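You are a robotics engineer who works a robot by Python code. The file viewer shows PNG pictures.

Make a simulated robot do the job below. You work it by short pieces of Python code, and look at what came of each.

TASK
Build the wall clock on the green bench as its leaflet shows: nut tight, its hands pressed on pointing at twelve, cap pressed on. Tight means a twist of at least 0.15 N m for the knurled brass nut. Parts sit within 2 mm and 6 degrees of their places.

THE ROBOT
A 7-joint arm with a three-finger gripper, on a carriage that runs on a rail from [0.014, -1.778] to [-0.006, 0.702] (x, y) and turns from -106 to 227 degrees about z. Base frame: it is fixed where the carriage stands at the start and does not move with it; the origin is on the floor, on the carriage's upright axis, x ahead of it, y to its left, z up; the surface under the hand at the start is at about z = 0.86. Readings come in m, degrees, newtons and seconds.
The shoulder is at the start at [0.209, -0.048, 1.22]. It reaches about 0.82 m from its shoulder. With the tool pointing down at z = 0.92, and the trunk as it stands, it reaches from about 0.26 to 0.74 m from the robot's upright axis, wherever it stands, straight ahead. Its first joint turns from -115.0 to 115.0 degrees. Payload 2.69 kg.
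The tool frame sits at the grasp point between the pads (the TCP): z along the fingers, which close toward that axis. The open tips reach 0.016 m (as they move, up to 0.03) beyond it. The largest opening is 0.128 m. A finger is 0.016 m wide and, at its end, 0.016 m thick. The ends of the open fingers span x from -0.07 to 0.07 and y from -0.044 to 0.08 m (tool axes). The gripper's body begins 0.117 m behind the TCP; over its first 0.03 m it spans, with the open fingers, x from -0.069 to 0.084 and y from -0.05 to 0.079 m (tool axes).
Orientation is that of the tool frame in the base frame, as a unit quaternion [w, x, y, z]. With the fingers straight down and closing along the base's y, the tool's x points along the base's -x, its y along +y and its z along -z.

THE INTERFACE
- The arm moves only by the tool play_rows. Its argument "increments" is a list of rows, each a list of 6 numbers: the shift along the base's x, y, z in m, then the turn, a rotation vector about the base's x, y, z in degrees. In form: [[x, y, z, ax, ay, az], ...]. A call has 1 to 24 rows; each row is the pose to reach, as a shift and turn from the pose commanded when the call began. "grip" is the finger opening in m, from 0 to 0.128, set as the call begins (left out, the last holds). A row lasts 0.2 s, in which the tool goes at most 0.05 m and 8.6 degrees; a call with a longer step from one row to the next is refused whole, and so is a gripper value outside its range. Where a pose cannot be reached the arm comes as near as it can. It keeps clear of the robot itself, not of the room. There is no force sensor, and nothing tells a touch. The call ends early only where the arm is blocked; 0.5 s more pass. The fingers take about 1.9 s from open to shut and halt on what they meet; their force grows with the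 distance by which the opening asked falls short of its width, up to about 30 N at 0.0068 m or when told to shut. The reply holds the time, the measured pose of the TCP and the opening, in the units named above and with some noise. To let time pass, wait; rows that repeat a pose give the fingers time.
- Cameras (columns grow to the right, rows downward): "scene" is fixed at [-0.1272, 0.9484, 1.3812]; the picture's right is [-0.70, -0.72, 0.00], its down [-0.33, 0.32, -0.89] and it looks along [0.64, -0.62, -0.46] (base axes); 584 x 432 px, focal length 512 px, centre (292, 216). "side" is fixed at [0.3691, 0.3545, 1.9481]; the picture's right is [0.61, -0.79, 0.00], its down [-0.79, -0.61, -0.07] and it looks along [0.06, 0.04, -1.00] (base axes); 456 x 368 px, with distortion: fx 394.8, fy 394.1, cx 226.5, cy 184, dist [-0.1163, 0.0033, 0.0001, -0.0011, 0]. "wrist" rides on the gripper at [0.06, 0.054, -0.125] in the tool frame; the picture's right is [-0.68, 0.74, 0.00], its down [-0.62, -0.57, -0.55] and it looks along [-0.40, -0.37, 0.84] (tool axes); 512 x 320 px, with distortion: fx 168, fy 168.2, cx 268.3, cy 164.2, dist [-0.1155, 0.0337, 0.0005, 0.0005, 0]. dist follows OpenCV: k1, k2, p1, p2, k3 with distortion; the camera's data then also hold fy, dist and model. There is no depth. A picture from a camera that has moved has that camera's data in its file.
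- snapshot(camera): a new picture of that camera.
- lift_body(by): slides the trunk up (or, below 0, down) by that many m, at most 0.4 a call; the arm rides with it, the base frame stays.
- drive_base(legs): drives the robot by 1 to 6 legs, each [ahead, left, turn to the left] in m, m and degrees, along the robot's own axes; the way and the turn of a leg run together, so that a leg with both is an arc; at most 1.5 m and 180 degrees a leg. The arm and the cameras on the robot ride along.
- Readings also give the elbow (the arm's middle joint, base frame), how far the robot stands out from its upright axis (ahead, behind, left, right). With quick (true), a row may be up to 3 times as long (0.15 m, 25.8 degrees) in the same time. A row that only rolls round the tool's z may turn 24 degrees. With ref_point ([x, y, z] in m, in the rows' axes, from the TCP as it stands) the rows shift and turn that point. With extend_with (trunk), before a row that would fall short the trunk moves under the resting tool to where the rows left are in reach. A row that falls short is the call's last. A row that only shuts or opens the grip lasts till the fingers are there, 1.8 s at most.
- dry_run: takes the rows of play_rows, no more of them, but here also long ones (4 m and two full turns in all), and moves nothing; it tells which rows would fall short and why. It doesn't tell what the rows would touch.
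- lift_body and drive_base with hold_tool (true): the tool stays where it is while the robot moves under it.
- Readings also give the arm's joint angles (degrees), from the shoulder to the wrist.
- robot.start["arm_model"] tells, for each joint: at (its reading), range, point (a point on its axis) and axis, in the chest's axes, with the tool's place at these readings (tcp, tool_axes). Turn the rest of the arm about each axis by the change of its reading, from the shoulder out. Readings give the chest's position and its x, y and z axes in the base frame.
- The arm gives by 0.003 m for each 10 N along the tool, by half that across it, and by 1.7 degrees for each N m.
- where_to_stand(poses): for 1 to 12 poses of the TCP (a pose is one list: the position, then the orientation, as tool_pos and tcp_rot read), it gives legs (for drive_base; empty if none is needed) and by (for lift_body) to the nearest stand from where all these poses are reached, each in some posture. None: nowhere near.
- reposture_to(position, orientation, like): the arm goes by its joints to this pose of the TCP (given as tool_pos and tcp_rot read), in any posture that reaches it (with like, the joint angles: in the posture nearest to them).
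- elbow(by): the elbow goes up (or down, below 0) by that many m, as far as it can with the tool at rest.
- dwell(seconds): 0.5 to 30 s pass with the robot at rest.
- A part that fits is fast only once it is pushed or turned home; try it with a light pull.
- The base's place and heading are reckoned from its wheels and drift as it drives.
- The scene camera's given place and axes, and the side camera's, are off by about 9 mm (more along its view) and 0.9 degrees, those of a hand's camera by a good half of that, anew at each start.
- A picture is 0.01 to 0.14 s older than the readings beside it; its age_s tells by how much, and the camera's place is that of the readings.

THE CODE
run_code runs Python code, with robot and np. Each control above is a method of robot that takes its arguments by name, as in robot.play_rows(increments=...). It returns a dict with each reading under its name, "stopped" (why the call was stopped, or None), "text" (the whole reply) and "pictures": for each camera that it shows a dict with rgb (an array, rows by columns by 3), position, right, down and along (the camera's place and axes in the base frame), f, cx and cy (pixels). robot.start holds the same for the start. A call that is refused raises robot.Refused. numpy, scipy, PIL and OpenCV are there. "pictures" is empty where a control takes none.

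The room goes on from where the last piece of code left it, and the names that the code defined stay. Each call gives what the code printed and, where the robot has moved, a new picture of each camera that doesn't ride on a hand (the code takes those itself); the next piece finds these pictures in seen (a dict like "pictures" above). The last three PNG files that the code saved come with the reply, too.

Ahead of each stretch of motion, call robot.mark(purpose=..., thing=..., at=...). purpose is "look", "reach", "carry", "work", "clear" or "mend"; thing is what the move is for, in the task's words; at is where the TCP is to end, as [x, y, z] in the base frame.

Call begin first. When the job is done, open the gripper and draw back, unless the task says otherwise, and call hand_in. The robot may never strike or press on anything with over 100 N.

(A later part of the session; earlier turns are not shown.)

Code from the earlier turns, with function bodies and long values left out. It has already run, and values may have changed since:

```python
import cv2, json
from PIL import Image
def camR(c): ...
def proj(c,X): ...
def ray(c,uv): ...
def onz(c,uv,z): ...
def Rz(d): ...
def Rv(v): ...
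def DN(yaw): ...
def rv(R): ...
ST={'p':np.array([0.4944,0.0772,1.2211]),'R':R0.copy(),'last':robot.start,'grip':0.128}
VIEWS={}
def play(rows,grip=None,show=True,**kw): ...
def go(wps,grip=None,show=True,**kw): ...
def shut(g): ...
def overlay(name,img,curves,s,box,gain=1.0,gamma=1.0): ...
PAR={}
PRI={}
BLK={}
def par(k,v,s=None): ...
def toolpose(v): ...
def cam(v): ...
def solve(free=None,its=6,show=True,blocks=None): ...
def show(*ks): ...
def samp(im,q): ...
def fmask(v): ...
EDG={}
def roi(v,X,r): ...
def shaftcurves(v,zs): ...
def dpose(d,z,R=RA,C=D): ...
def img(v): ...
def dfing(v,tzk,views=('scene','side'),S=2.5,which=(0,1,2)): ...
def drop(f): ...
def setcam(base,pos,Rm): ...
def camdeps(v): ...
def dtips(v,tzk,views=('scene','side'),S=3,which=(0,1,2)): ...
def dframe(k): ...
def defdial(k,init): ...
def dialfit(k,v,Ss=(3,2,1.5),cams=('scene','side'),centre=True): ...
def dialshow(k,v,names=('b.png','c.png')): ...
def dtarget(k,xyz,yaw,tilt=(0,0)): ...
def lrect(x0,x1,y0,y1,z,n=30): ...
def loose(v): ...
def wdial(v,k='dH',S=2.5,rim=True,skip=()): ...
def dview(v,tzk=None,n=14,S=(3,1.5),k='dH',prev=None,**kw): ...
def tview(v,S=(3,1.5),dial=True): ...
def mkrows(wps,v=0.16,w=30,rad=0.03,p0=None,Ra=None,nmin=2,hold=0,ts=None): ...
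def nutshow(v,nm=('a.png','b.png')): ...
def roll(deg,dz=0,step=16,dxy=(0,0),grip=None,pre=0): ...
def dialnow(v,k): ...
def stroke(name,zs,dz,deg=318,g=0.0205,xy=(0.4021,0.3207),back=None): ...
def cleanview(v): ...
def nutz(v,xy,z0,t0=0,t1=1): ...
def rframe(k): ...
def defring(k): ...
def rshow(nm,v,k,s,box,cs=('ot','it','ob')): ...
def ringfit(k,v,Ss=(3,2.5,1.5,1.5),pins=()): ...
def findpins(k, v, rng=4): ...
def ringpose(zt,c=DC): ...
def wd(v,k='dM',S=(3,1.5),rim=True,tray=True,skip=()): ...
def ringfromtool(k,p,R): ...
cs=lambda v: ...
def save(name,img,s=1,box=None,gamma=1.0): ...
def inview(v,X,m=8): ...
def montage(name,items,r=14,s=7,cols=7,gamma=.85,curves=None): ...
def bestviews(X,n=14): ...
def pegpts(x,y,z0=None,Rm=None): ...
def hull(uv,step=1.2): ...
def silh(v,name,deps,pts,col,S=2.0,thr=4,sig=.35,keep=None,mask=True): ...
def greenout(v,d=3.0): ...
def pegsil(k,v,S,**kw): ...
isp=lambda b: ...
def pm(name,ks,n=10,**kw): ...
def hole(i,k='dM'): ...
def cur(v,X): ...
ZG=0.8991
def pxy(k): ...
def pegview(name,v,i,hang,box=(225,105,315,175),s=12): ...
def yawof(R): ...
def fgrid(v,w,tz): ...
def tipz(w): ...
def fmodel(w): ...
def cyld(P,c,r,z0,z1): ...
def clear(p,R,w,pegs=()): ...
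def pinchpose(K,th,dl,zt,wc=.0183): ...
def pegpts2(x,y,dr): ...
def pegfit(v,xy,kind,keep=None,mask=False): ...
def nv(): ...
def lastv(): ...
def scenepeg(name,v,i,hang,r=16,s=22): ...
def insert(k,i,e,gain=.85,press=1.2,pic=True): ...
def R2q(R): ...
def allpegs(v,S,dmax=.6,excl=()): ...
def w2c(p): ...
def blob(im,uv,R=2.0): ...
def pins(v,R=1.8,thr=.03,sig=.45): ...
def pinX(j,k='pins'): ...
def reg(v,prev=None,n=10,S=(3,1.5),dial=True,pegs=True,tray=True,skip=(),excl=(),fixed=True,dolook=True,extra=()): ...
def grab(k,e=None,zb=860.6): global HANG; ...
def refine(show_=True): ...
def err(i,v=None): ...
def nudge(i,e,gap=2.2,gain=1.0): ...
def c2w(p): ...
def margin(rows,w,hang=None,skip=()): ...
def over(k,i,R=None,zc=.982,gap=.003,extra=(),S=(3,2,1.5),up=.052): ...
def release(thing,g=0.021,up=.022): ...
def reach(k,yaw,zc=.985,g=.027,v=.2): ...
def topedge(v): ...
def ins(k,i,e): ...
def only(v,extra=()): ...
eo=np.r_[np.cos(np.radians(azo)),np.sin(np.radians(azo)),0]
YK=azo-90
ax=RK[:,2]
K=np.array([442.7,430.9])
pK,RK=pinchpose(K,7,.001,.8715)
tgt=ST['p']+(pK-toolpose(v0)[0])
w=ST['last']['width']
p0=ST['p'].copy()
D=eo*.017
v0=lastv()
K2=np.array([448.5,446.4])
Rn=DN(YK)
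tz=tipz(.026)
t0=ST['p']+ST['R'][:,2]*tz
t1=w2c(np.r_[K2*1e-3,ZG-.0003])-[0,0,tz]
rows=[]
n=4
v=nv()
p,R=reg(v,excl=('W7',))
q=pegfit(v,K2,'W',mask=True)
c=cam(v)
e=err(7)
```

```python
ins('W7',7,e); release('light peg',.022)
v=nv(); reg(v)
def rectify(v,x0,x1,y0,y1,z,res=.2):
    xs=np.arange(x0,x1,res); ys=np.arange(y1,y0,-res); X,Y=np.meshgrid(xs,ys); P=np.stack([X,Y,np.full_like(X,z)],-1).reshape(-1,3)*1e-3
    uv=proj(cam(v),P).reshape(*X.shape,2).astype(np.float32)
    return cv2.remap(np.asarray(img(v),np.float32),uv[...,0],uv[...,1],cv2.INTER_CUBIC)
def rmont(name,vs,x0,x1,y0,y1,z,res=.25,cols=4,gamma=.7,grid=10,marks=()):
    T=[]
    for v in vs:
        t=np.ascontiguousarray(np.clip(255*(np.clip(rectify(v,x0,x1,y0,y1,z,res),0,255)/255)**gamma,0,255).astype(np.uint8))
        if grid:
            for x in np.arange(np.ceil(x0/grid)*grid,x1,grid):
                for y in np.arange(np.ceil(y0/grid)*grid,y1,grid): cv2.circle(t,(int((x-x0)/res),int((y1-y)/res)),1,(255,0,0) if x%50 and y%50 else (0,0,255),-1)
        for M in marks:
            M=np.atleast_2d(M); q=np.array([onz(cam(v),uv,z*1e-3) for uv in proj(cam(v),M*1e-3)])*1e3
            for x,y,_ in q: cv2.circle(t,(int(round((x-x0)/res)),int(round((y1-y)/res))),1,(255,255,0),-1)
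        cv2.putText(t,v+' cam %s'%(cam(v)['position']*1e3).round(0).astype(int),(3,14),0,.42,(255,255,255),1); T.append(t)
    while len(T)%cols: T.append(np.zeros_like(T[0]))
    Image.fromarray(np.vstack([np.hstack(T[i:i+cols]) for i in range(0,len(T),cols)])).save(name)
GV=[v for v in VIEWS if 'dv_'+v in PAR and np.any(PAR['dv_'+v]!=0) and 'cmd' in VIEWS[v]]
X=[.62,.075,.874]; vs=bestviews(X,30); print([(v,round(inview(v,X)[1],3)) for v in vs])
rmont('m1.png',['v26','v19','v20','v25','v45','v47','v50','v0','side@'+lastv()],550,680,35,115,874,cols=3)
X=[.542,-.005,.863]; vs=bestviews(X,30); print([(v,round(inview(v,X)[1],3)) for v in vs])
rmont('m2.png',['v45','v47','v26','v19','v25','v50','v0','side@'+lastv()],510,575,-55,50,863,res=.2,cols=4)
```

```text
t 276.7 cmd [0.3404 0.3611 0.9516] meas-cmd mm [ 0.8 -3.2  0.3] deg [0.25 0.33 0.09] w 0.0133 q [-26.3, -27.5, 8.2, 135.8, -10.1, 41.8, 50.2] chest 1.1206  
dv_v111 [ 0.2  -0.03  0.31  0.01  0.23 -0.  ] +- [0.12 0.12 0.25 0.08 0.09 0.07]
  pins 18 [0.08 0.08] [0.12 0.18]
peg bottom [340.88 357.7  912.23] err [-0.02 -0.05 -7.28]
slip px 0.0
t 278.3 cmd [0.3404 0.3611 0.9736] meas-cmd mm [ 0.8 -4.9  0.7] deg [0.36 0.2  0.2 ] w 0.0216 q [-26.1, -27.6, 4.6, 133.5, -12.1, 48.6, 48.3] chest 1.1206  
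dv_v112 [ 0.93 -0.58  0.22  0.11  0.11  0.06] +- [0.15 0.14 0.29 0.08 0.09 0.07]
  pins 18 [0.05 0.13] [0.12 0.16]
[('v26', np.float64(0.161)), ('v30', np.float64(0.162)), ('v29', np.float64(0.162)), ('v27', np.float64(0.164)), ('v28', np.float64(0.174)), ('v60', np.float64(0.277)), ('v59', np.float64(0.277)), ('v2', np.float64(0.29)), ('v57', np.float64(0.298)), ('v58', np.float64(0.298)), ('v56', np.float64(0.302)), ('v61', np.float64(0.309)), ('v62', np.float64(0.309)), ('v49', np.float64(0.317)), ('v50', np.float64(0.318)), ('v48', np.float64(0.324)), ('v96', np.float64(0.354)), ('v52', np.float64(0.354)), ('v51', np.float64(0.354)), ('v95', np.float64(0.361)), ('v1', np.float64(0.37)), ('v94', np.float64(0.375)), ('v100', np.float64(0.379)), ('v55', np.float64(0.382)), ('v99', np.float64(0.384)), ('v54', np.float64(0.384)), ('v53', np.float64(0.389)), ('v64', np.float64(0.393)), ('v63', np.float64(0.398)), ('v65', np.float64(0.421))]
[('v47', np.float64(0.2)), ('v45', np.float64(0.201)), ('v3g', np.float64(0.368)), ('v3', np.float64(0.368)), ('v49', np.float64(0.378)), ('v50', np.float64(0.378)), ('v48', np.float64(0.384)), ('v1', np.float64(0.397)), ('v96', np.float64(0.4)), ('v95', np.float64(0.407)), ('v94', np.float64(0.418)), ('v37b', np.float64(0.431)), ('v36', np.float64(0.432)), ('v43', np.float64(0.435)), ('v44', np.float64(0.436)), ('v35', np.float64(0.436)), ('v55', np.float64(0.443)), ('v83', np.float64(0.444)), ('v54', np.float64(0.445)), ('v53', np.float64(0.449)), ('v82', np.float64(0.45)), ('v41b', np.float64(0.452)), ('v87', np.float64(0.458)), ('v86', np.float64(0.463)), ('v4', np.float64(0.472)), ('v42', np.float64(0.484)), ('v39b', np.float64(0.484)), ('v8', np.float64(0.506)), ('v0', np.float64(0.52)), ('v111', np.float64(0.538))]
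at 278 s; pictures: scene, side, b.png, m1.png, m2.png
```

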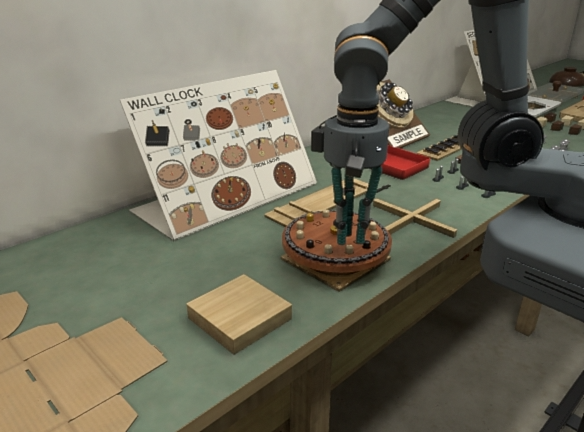

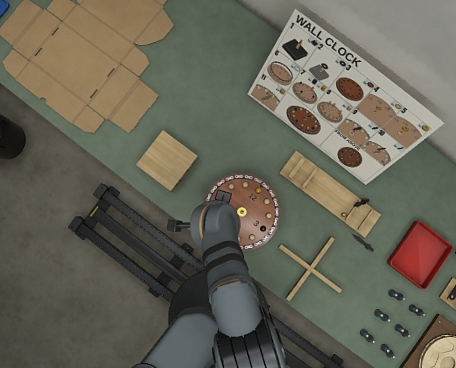

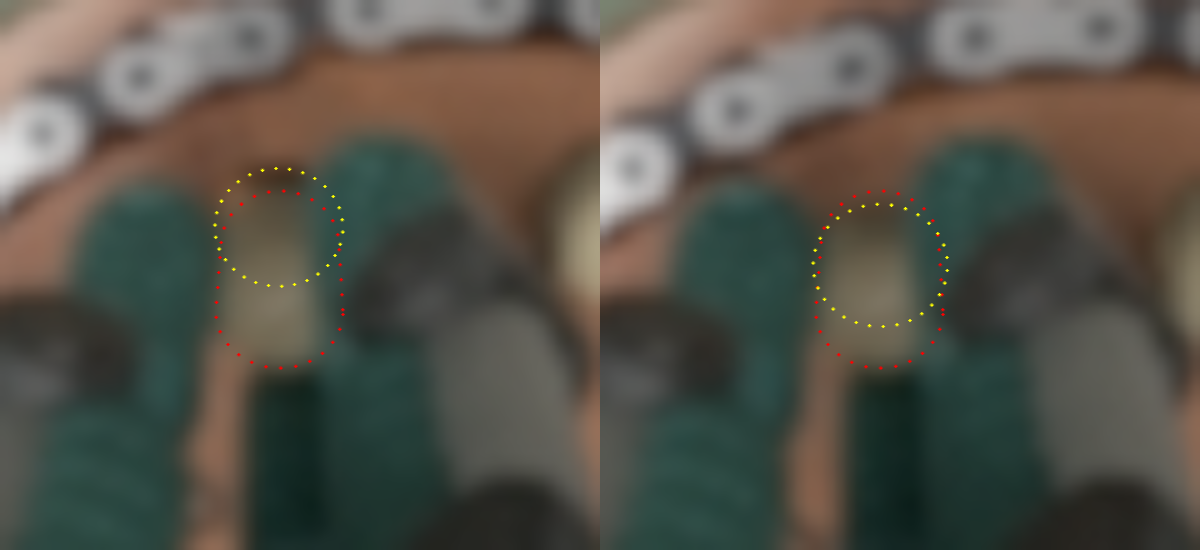

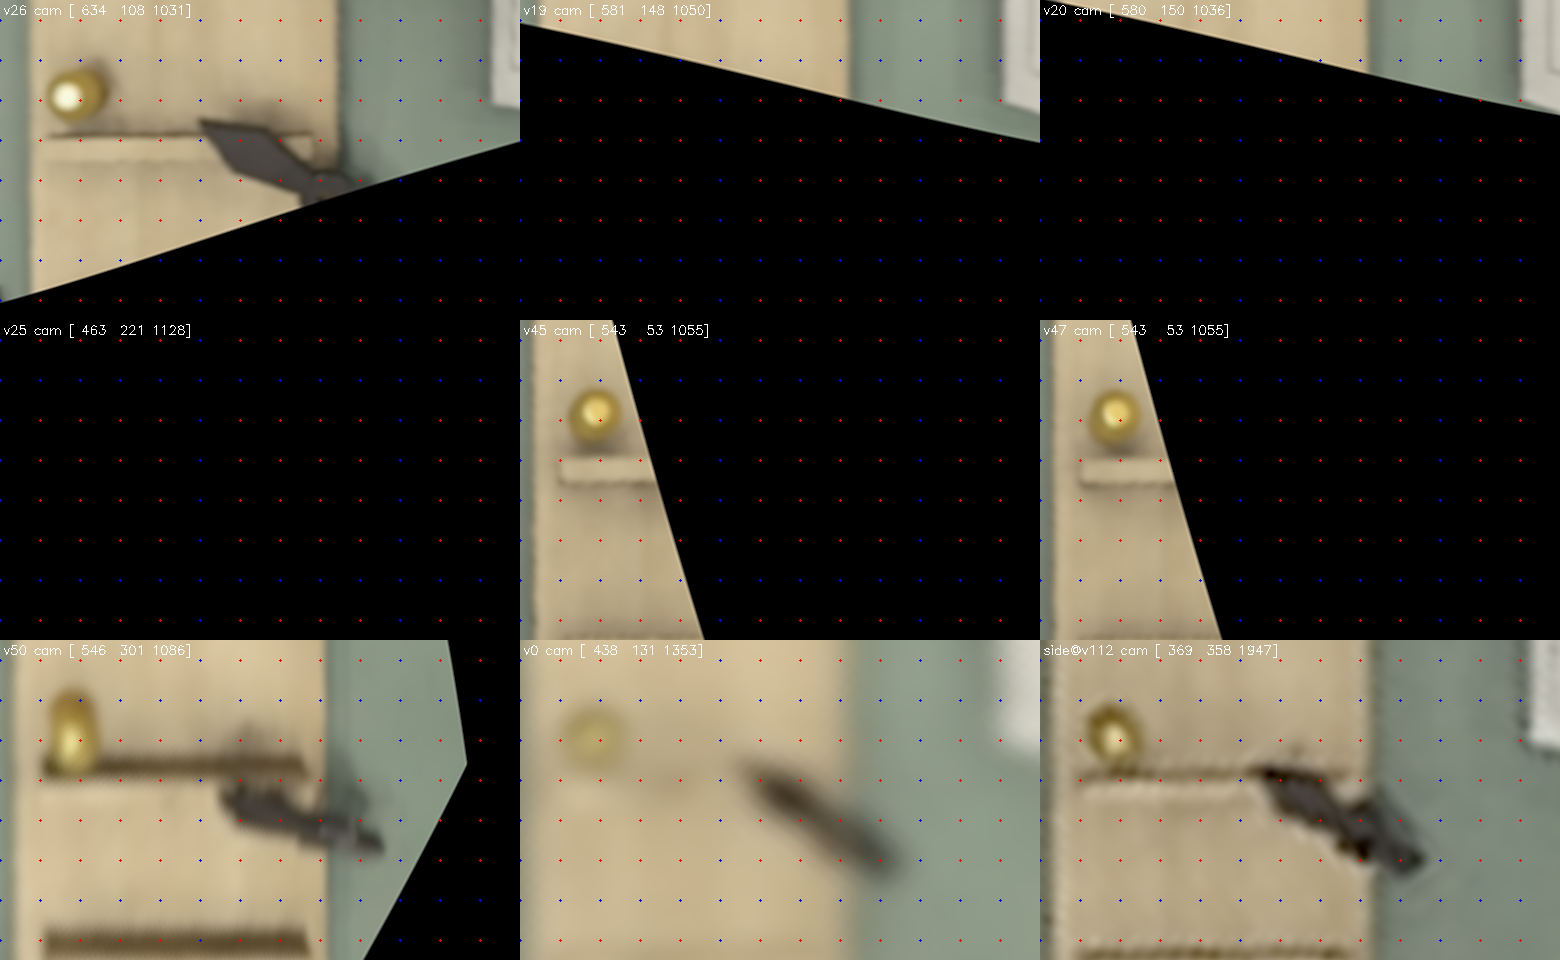

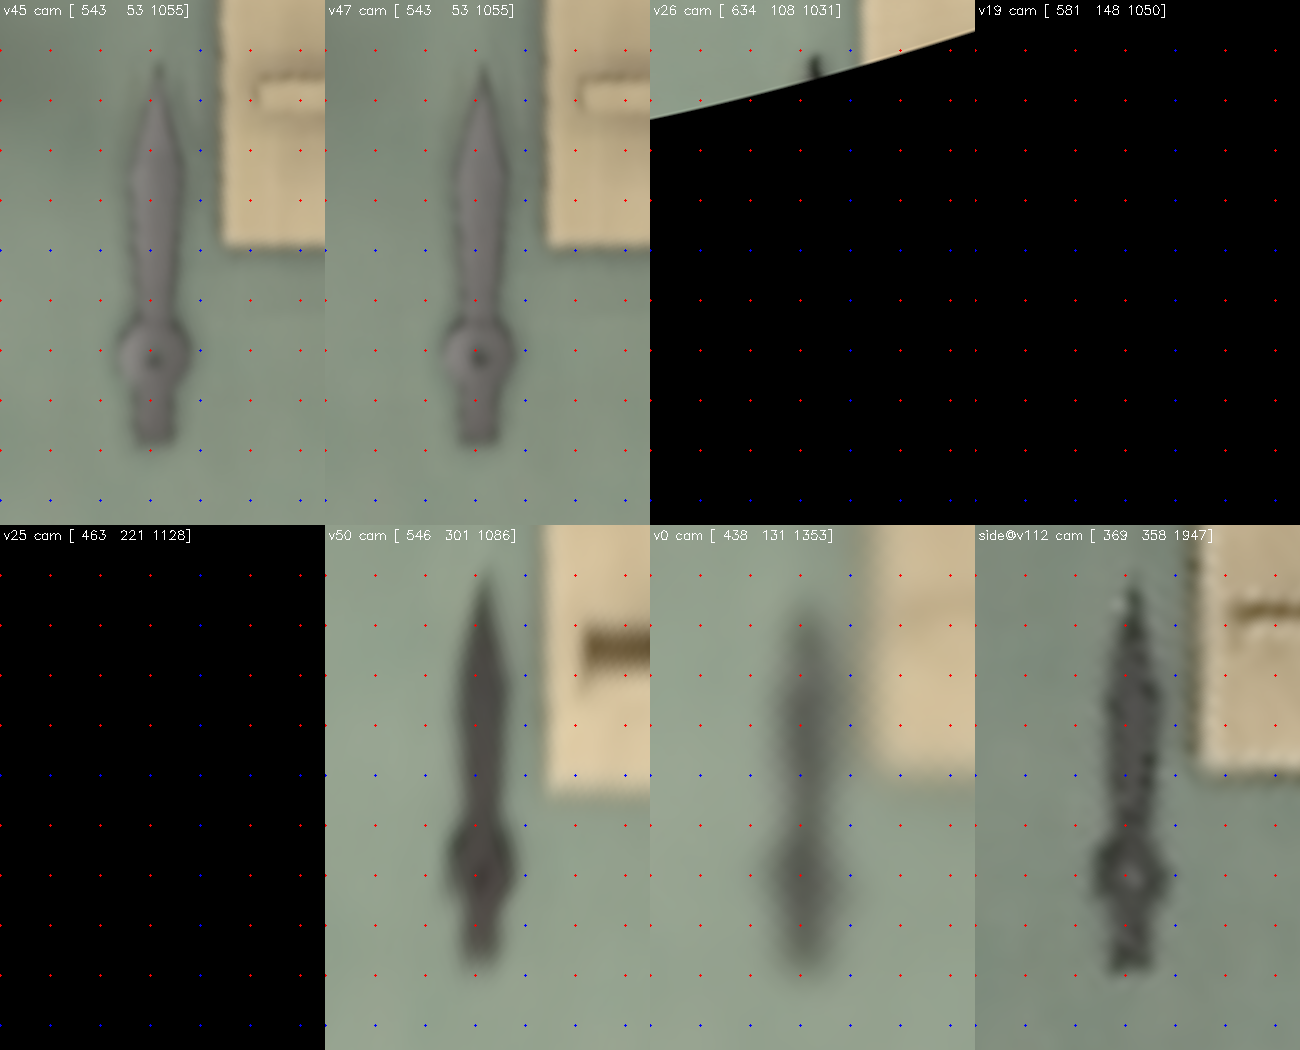

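```python
T=[]
def crop(v,X,r,s,gamma=.7):
    uv=proj(cam(v),np.array(X))[0]; im=cv2.copyMakeBorder(np.asarray(img(v),np.float32),80,80,80,80,cv2.BORDER_CONSTANT)
    x0,y0=int(round(uv[0]-r))+80,int(round(uv[1]-r))+80; t=overlay(None,im,[],s,(x0,y0,x0+2*r,y0+2*r),gamma=gamma)
    cv2.putText(t,v+' %s'%(cam(v)['position']*1e3).round(0).astype(int),(3,14),0,.45,(255,255,255),1); return t
def grid(name,T,cols):
    while len(T)%cols: T.append(np.zeros_like(T[0]))
    Image.fromarray(np.vstack([np.hstack(T[i:i+cols]) for i in range(0,len(T),cols)])).save(name)
X=[.624,.072,.874]
grid('m1.png',[crop(v,X,20,8) for v in ('v60','v57','v2','v61','v50','v96','v51','v1','v94','v100','v64','scene@v112')]+[crop('v26',X,40,4),crop('v28',X,40,4),crop('v82',X,40,4),crop('v83',X,20,8)],4)
X=[.541,-.008,.863]
grid('m2.png',[crop('v47',X,40,4)]+[crop(v,X,20,8) for v in ('v3','v50','v1','v96','v94','v43','v35','v55','v83','v87','scene@v112')],4)
save('m3.png',img('v88'),9,(400,40,512,160),gamma=.9)
```

```text
at 278 s; pictures: m1.png, m2.png, m3.png
```

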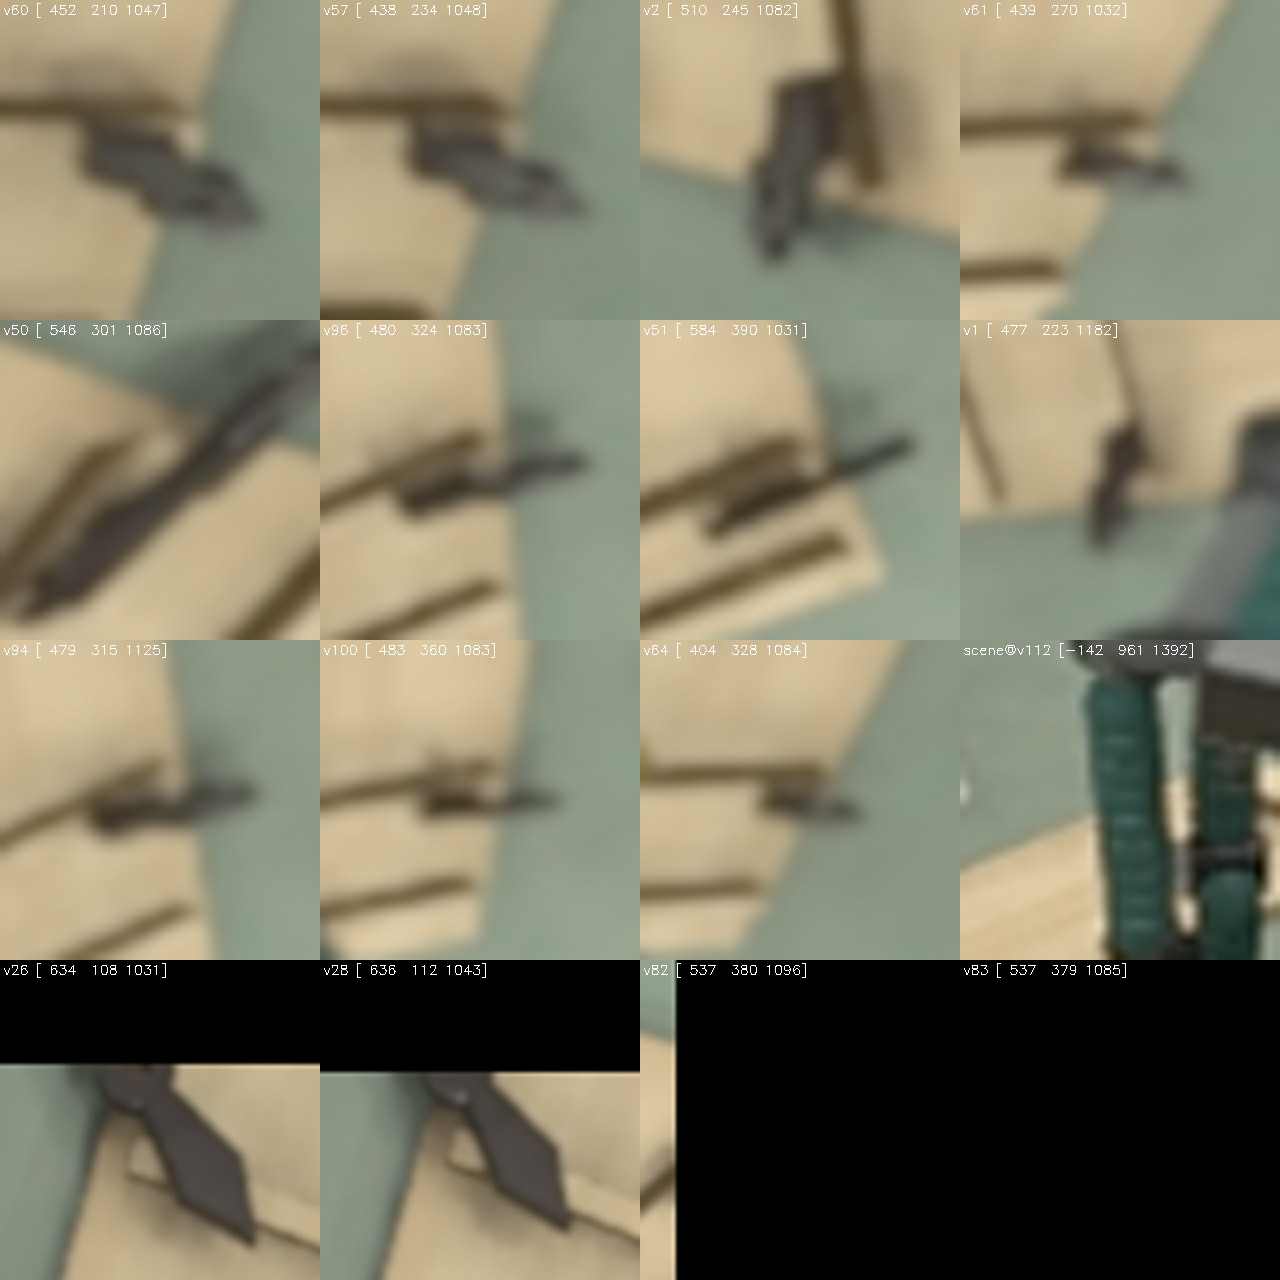

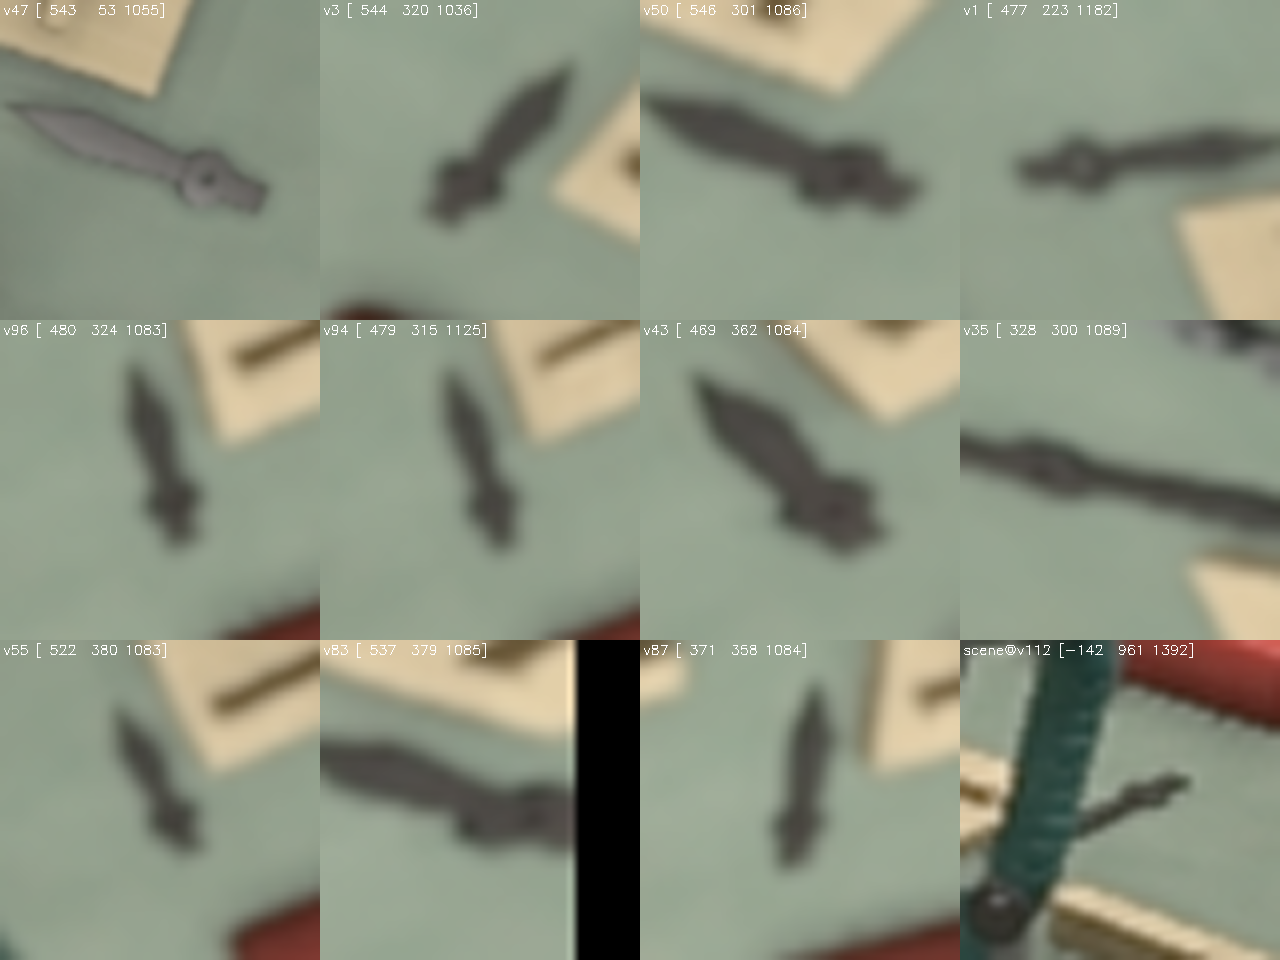

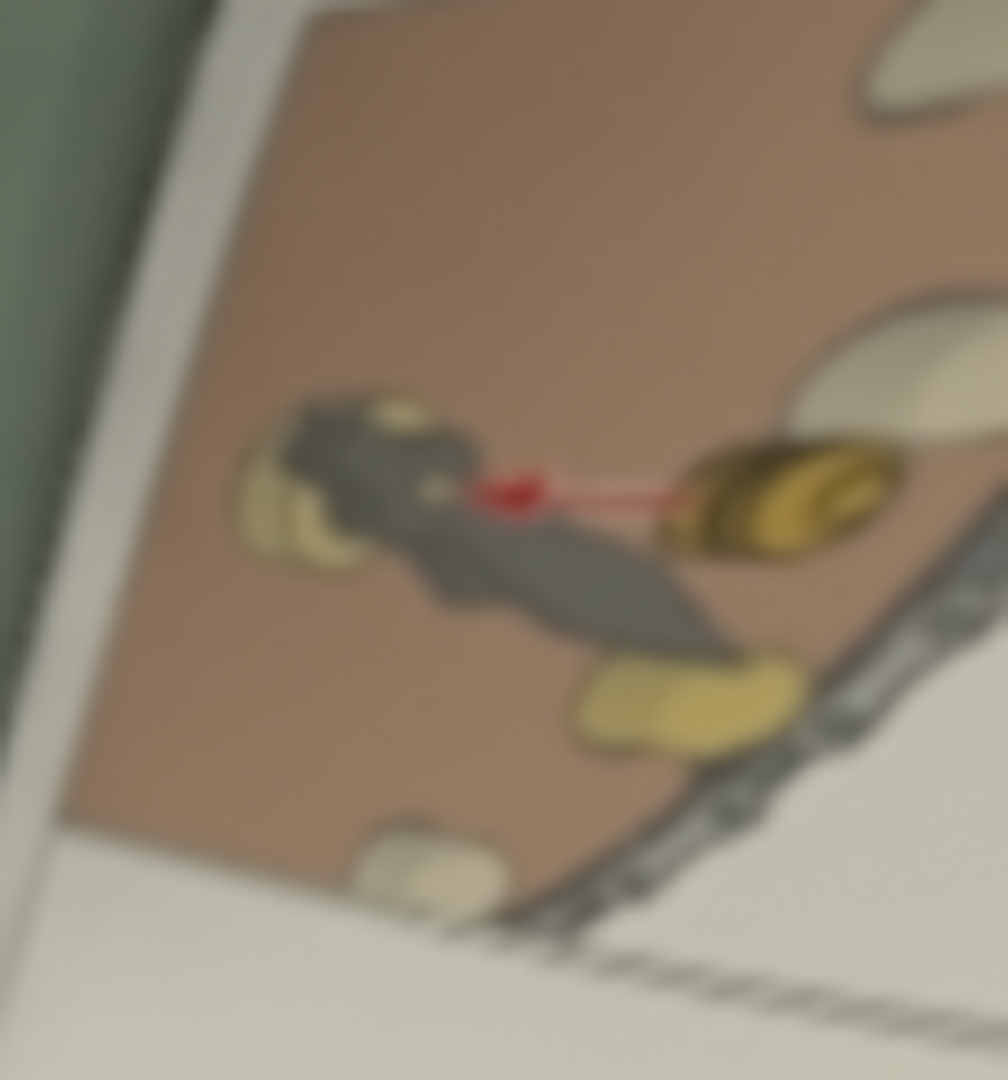

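```python
def tri2(obs):
    A=np.zeros((3,3));b=np.zeros(3)
    for v,uv in obs:
        c=cam(v); d=np.ravel(ray(c,uv)); d/=np.linalg.norm(d); M=np.eye(3)-np.outer(d,d); A+=M; b+=M@c['position']
    X=np.linalg.solve(A,b); return X,[float(np.linalg.norm(proj(cam(v),X)[0]-uv).round(2)) for v,uv in obs]
TL,r1=tri2([('scene',(120.3,99)),('side',(296,8.5))]); TR,r2=tri2([('scene',(276,69.5)),('side',(443.5,122.5))]); print(TL,r1,TR,r2)
BL=PAR['Pleaf']*1e-3; BR=PAR['Pleaf2']*1e-3
def lf(v,u0,u1,w0,w1,n=700):
    m=int(n*(w1-w0)*np.linalg.norm(TL-BL)/((u1-u0)*np.linalg.norm(BR-BL))); U,W=np.meshgrid(np.linspace(u0,u1,n),np.linspace(w0,w1,m))
    P=((1-W)[...,None]*((1-U)[...,None]*TL+U[...,None]*TR)+W[...,None]*((1-U)[...,None]*BL+U[...,None]*BR)).reshape(-1,3)
    c=cam(v); q=(P-c['position'])@camR(c).T; uv=proj(c,P); uv[(q[:,2]<.01)|(np.hypot(q[:,0],q[:,1])>2.4*q[:,2])]=-50; uv=uv.reshape(*U.shape,2).astype(np.float32)
    t=np.ascontiguousarray(np.clip(cv2.remap(np.asarray(img(v),np.float32),uv[...,0],uv[...,1],cv2.INTER_CUBIC)*1.1,0,255).astype(np.uint8)); cv2.putText(t,v,(3,14),0,.5,(0,0,255),1); return t
def lbest(u,w,n=4):
    X=(1-w)*((1-u)*TL+u*TR)+w*((1-u)*BL+u*BR); L=[]
    for v in GV:
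        a=inview(v,X,12)
        if a is None or fmask(v)[int(a[0][1]),int(a[0][0])] or a[0][1]>285: continue
        sv=np.linalg.svd(np.array([proj(cam(v),X+d*.001)[0]-a[0] for d in ((BR-BL)/np.linalg.norm(BR-BL),(TL-BL)/np.linalg.norm(TL-BL))]))[1]; L.append((sv[1],v))
    return sorted(L)[::-1][:n]
for nm,u,w in(('9',.69,.55),('10',.88,.55),('11',.12,.85),('fin',.42,.83),('above',.78,.85)): print(nm,lbest(u,w,6))
T=[lf(v,.58,.99,.38,.70,600) for s,v in lbest(.69,.55,3)+lbest(.88,.55,3)]; grid('m1.png',T,2)
T=[lf(v,.02,.23,.68,.99,450) for s,v in lbest(.12,.85,3)]+[lf(v,.32,.53,.68,.99,450) for s,v in lbest(.42,.83,3)]+[lf(v,.68,.89,.68,.99,450) for s,v in lbest(.78,.85,3)]; grid('m2.png',T,3)
```

```text
[0.8296 0.5035 1.1241] [0.18, 0.19] [0.8249 0.0871 1.1237] [0.53, 0.64]
9 [(np.float64(1.4034429394829973), 'v20'), (np.float64(1.4014040899142308), 'v20g'), (np.float64(1.3338469680884861), 'v28'), (np.float64(1.2284745484298945), 'v19'), (np.float64(0.5537201485572707), 'v4'), (np.float64(0.2587727765874964), 'v13')]
10 [(np.float64(0.7806581210065331), 'v2'), (np.float64(0.5057059592664489), 'v5'), (np.float64(0.4980479300707529), 'v1'), (np.float64(0.36003640368897083), 'v0'), (np.float64(0.25979770619575737), 'v13')]
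11 [(np.float64(1.2802215159808636), 'v89'), (np.float64(1.2744901336754897), 'v88'), (np.float64(0.8249149897692641), 'v4'), (np.float64(0.7573785783190594), 'v106'), (np.float64(0.729886450300917), 'v108'), (np.float64(0.7288800912158948), 'v109')]
fin [(np.float64(1.0033788518017006), 'v98'), (np.float64(0.9983622318180202), 'v97'), (np.float64(0.9601823711197256), 'v3g'), (np.float64(0.9599753641748735), 'v3'), (np.float64(0.762194143122624), 'v5'), (np.float64(0.7335591328673932), 'v25')]
above [(np.float64(1.1167778026677933), 'v20g'), (np.float64(1.115022206126267), 'v20'), (np.float64(1.0134610139098021), 'v19'), (np.float64(1.0041446326955932), 'v30'), (np.float64(1.0027353916687023), 'v29'), (np.float64(0.9883076618922978), 'v26')]
at 278 s; pictures: m1.png, m2.png
```

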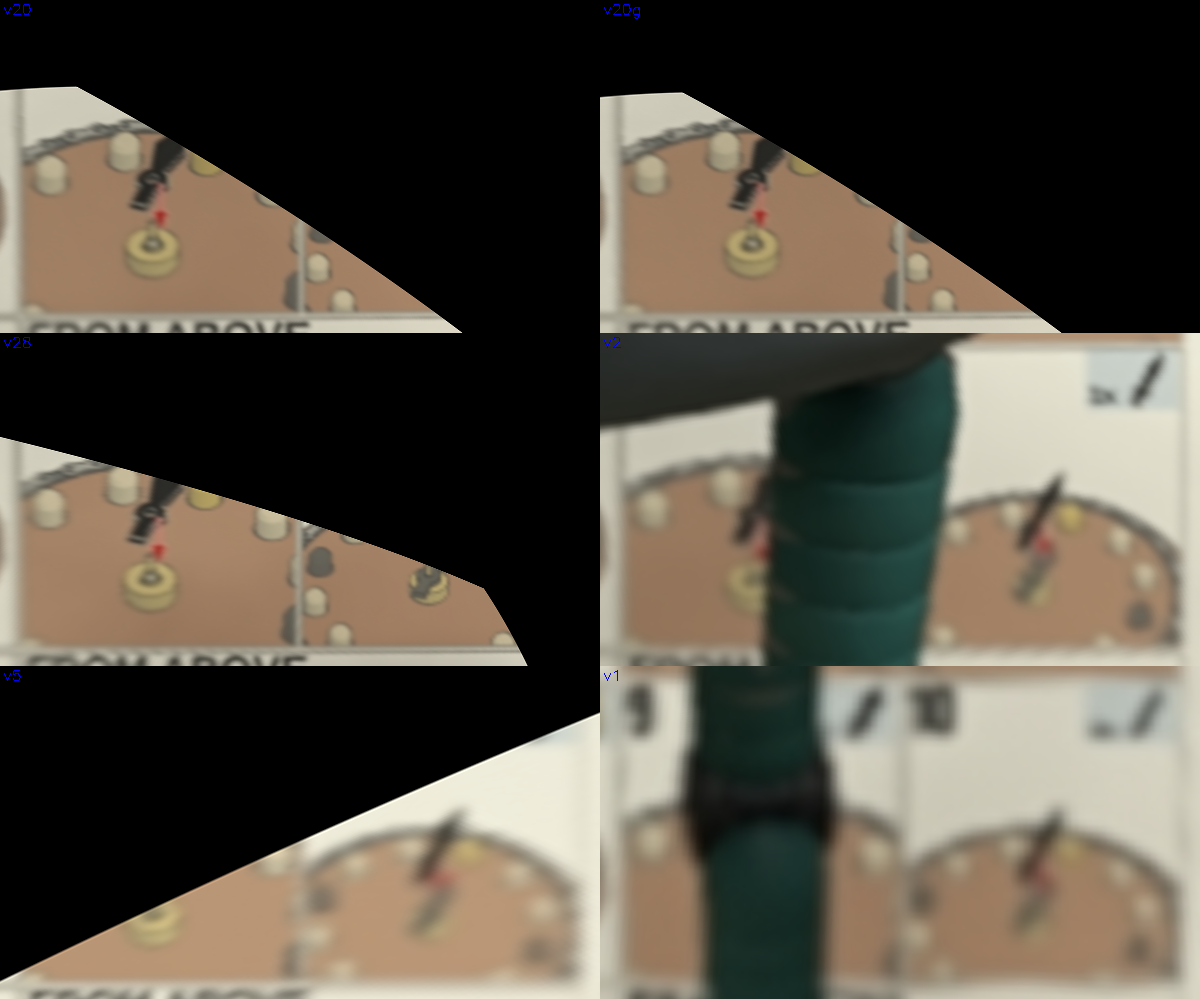

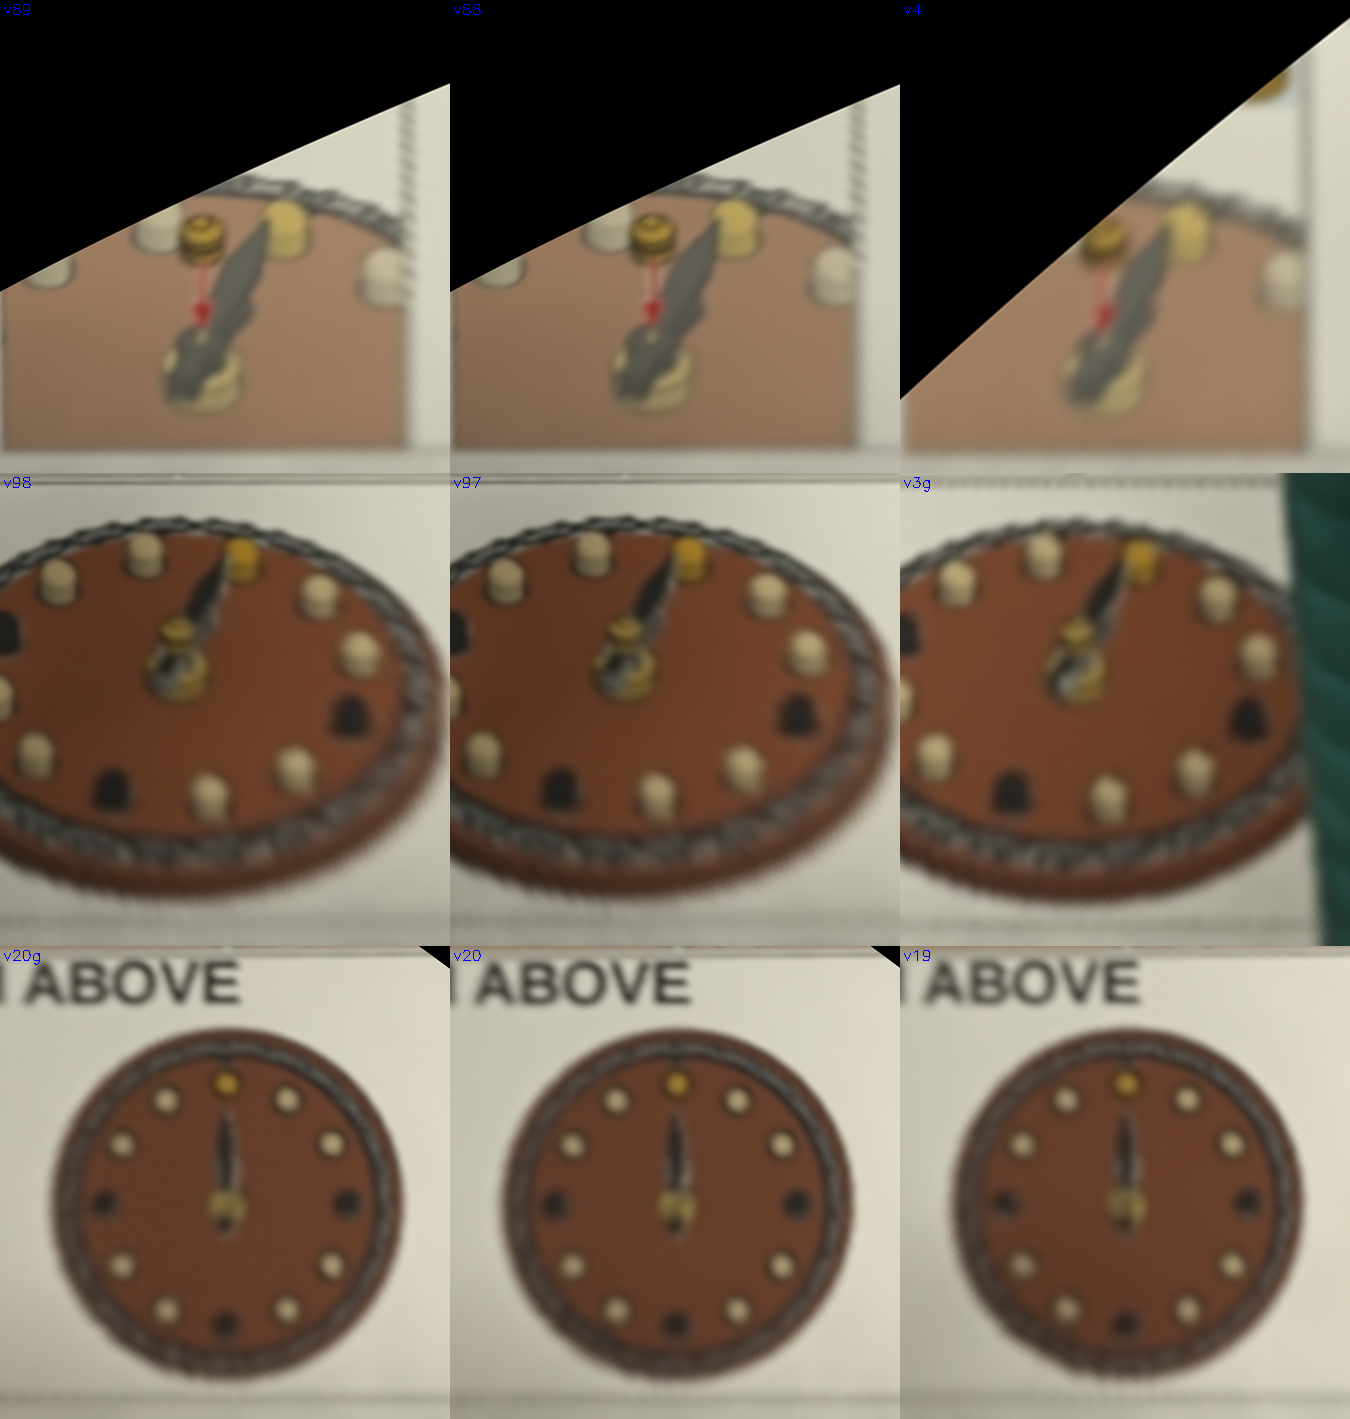

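```python
# shape: rh,hh,t,zb,L,xw,ww,wn,Lt,wt,wt0
par('msh',[7.3,4,1.6,0,60,36,5.5,3.6,17.5,4.4,4.4],[1,1.5,1,.6,3,4,1.5,1.5,2,1.5,1.5]); par('mps',[541,-21,860.6,89,0,0],[3,3,.7,5,1.5,1.5])
par('hsh',[7.3,4,1.6,0,39,23,7,3.6,16,4.4,4.4],[1,1.5,1,.6,3,4,1.5,1.5,2,1.5,1.5]); par('hps',[633,66,869,146,15,0],[4,4,3,8,6,10])
par('eb',[.3],[.3])
def hframe(k):
    x,y,z,yw,pt,rl=PAR[k]; return np.array([x,y,z]),Rz(yw)@Rv([0,-pt,0])@Rv([rl,0,0])
def hlocal(sh):
    rh,hh,t,zb,L,xw,ww,wn,Lt,wt,wt0=PAR[sh]; a=np.linspace(0,2*np.pi,36,endpoint=False)
    ex=lambda P,z0,z1:np.vstack([np.c_[P,np.full(len(P),z0)],np.c_[P,np.full(len(P),z1)]])
    return [ex(np.c_[rh*np.cos(a),rh*np.sin(a)],0,hh),ex(np.array([[3,wn],[xw,ww],[L,.2],[L,-.2],[xw,-ww],[3,-wn]]),zb,zb+t),ex(np.array([[-3,wt0],[-Lt,wt],[-Lt,-wt],[-3,-wt0]]),zb,zb+t)]
def hparts(sh,ps): o,R=hframe(ps); return [(Q@R.T+o)*1e-3 for Q in hlocal(sh)]
def sdist(uv,O):
    idx=cv2.convexHull(uv.astype(np.float32),returnPoints=False)[:,0]; h=uv[idx]; e=np.roll(h,-1,0)-h; L=np.linalg.norm(e,axis=1); ok=L>1e-6; h,e,L=h[ok],e[ok],L[ok]
    n=np.c_[e[:,1],-e[:,0]]/L[:,None]
    if ((h-h.mean(0))*n).sum()<0: n=-n
    d=O[:,None]-h[None]; s=(d*n).sum(2).max(1); t=np.clip((d*e).sum(2)/L**2,0,1); dd=np.linalg.norm(d-t[...,None]*e,axis=2).min(1)
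    return np.where(s>0,dd,s)
def outline(c,parts,step=1.2,clr=1.0):
    U=[proj(c,P) for P in parts]; Ps=[];Ns=[]
    for i,uv in enumerate(U):
        P,n=hull(uv,step); ok=np.ones(len(P),bool)
        for j,o in enumerate(U):
            if j!=i: ok&=sdist(o,P)>clr
        Ps.append(P[ok]);Ns.append(n[ok])
    return np.vstack(Ps),np.vstack(Ns)
def sil2(v,name,deps,parts,col=(-1,-1,-1),S=2.,thr=6,sig=.35,mask=True,keep=None,bias='eb'):
    key=('e',v,name); BLK.pop(key,None); EDG.pop(key,None); c=cam(v); im=img(v); P,n=outline(c,parts()); h,w=im.shape[:2]
    ok=(P[:,0]>4)&(P[:,0]<w-5)&(P[:,1]>3)&(P[:,1]<h-5); P,n=P[ok],n[ok]
    if mask and len(P) and '@' not in v: m=fmask(v); ok=~m[P[:,1].round().astype(int),P[:,0].round().astype(int)]; P,n=P[ok],n[ok]
    if keep and len(P): ok=keep(P,n); P,n=P[ok],n[ok]
    if len(P)<3: return 0
    s=np.arange(-S-.5,S+.51,.125); pr=samp(im,P[:,None]+s[None,:,None]*n[:,None]); d=pr[:,:-8]-pr[:,8:]; s=s[4:-4]
    G=d@(np.array(col,float)/np.linalg.norm(col)); i=G.argmax(1); ok=(i>0)&(i<len(s)-1)&(G.max(1)>thr)
    if ok.sum()<3: return 0
    O=P[ok]+s[i[ok]][:,None]*n[ok]; sg=sig*np.sqrt(1+len(O)/30)
    def f():
        c=cam(v); return (np.min([sdist(proj(c,Q),O) for Q in parts()],0)+(PAR[bias][0] if bias else 0))/sg
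    BLK[key]=(camdeps(v)+deps+([bias] if bias else []),f); EDG[key]=(O,sg); return len(O)
MV=['v45','v47','v3','v50','v1','v96','v94','v43','v35','v55','v83','v87','v41b','v86','scene@v99','side@v99']
for v in MV:
    if '@' not in v: par('sh_'+v,[0,0],[.7,.7])
def mfit(S):
    for v in MV: sil2(v,'min',['msh','mps'],lambda:hparts('msh','mps'),col=(-.3,-1,-.4),S=S,thr=4)
    solve(free=['msh','mps','eb'],blocks=lambda b:len(b)>2 and b[2]=='min')
for S in (2.5,1.5,1.5): mfit(S)
show('msh','mps','eb')
def hmont(name,vs,sh,ps,nm,r=22,s=7,cols=4,X=None):
    T=[]
    for v in vs:
        o,R=hframe(ps); X_=(o+R@[12,0,2])*1e-3 if X is None else X; c=cam(v); uv=proj(c,X_)[0]; ol=outline(c,hparts(sh,ps),1.5,0)[0]
        rr=int(max(r,np.abs(ol-uv).max()+3)); rr=min(rr,70)
        im=cv2.copyMakeBorder(np.asarray(img(v),np.float32),150,150,150,150,cv2.BORDER_CONSTANT); x0,y0=int(round(uv[0]-rr))+150,int(round(uv[1]-rr))+150
        t=overlay(None,im,[ol+150],2*r*s/(2*rr),(x0,y0,x0+2*rr,y0+2*rr),gamma=.7); t=cv2.resize(t,(2*r*s,2*r*s)); cv2.putText(t,v,(3,14),0,.5,(255,255,255),1); T.append(t)
    grid(name,T,cols)
hmont('m1.png',MV,'msh','mps','min')
HV=['v26','v27','v28','v30','v60','v57','v2','v61','v50','v96','v51','v1','v94','v100','scene@v99','side@v99']
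def hfit(S,vs=None):
    for v in vs or HV: sil2(v,'hour',['hsh','hps'],lambda:hparts('hsh','hps'),col=(-.6,-1,-.4),S=S,thr=6)
    solve(free=['hsh','hps'],blocks=lambda b:len(b)>2 and b[2]=='hour')
PRI['hsh'][0][:4]=PAR['msh'][:4]; PRI['hsh'][1][:4]=[1,.7,.4,.3]
for S in (3,2.5,1.5,1.5): hfit(S)
show('hsh','hps'); hmont('m2.png',HV,'hsh','hps','hour',r=16,s=10)
```

```text
cost 188.7 n 942 it 4
cost 189.4 n 960 it 5
cost 190.2 n 961 it 5
msh [ 7.76  2.39  2.27 -0.03 64.56 35.43  5.99  4.36 19.53  4.62  5.11] +- [0.16 0.59 0.35 0.33 0.91 0.77 0.13 0.19 0.47 0.21 0.34]
mps [540.96 -20.27 860.23  89.34  -0.24  -0.43] +- [0.07 0.41 0.31 0.1  0.25 1.11]
eb [0.42] +- [0.08]
cost 334.9 n 694 it 5
cost 360.4 n 840 it 5
cost 288.3 n 789 it 5
cost 290.3 n 779 it 5
hsh [ 7.2   1.93  4.12  0.24 41.68 24.19  7.19  2.99 17.62  2.13  5.16] +- [0.12 0.5  0.26 0.26 0.36 0.34 0.06 0.14 0.41 0.16 0.21]
hps [632.25  64.39 867.18 149.1    9.26  17.61] +- [0.22 0.17 0.29 0.21 0.42 1.14]
at 278 s; pictures: m1.png, m2.png
```

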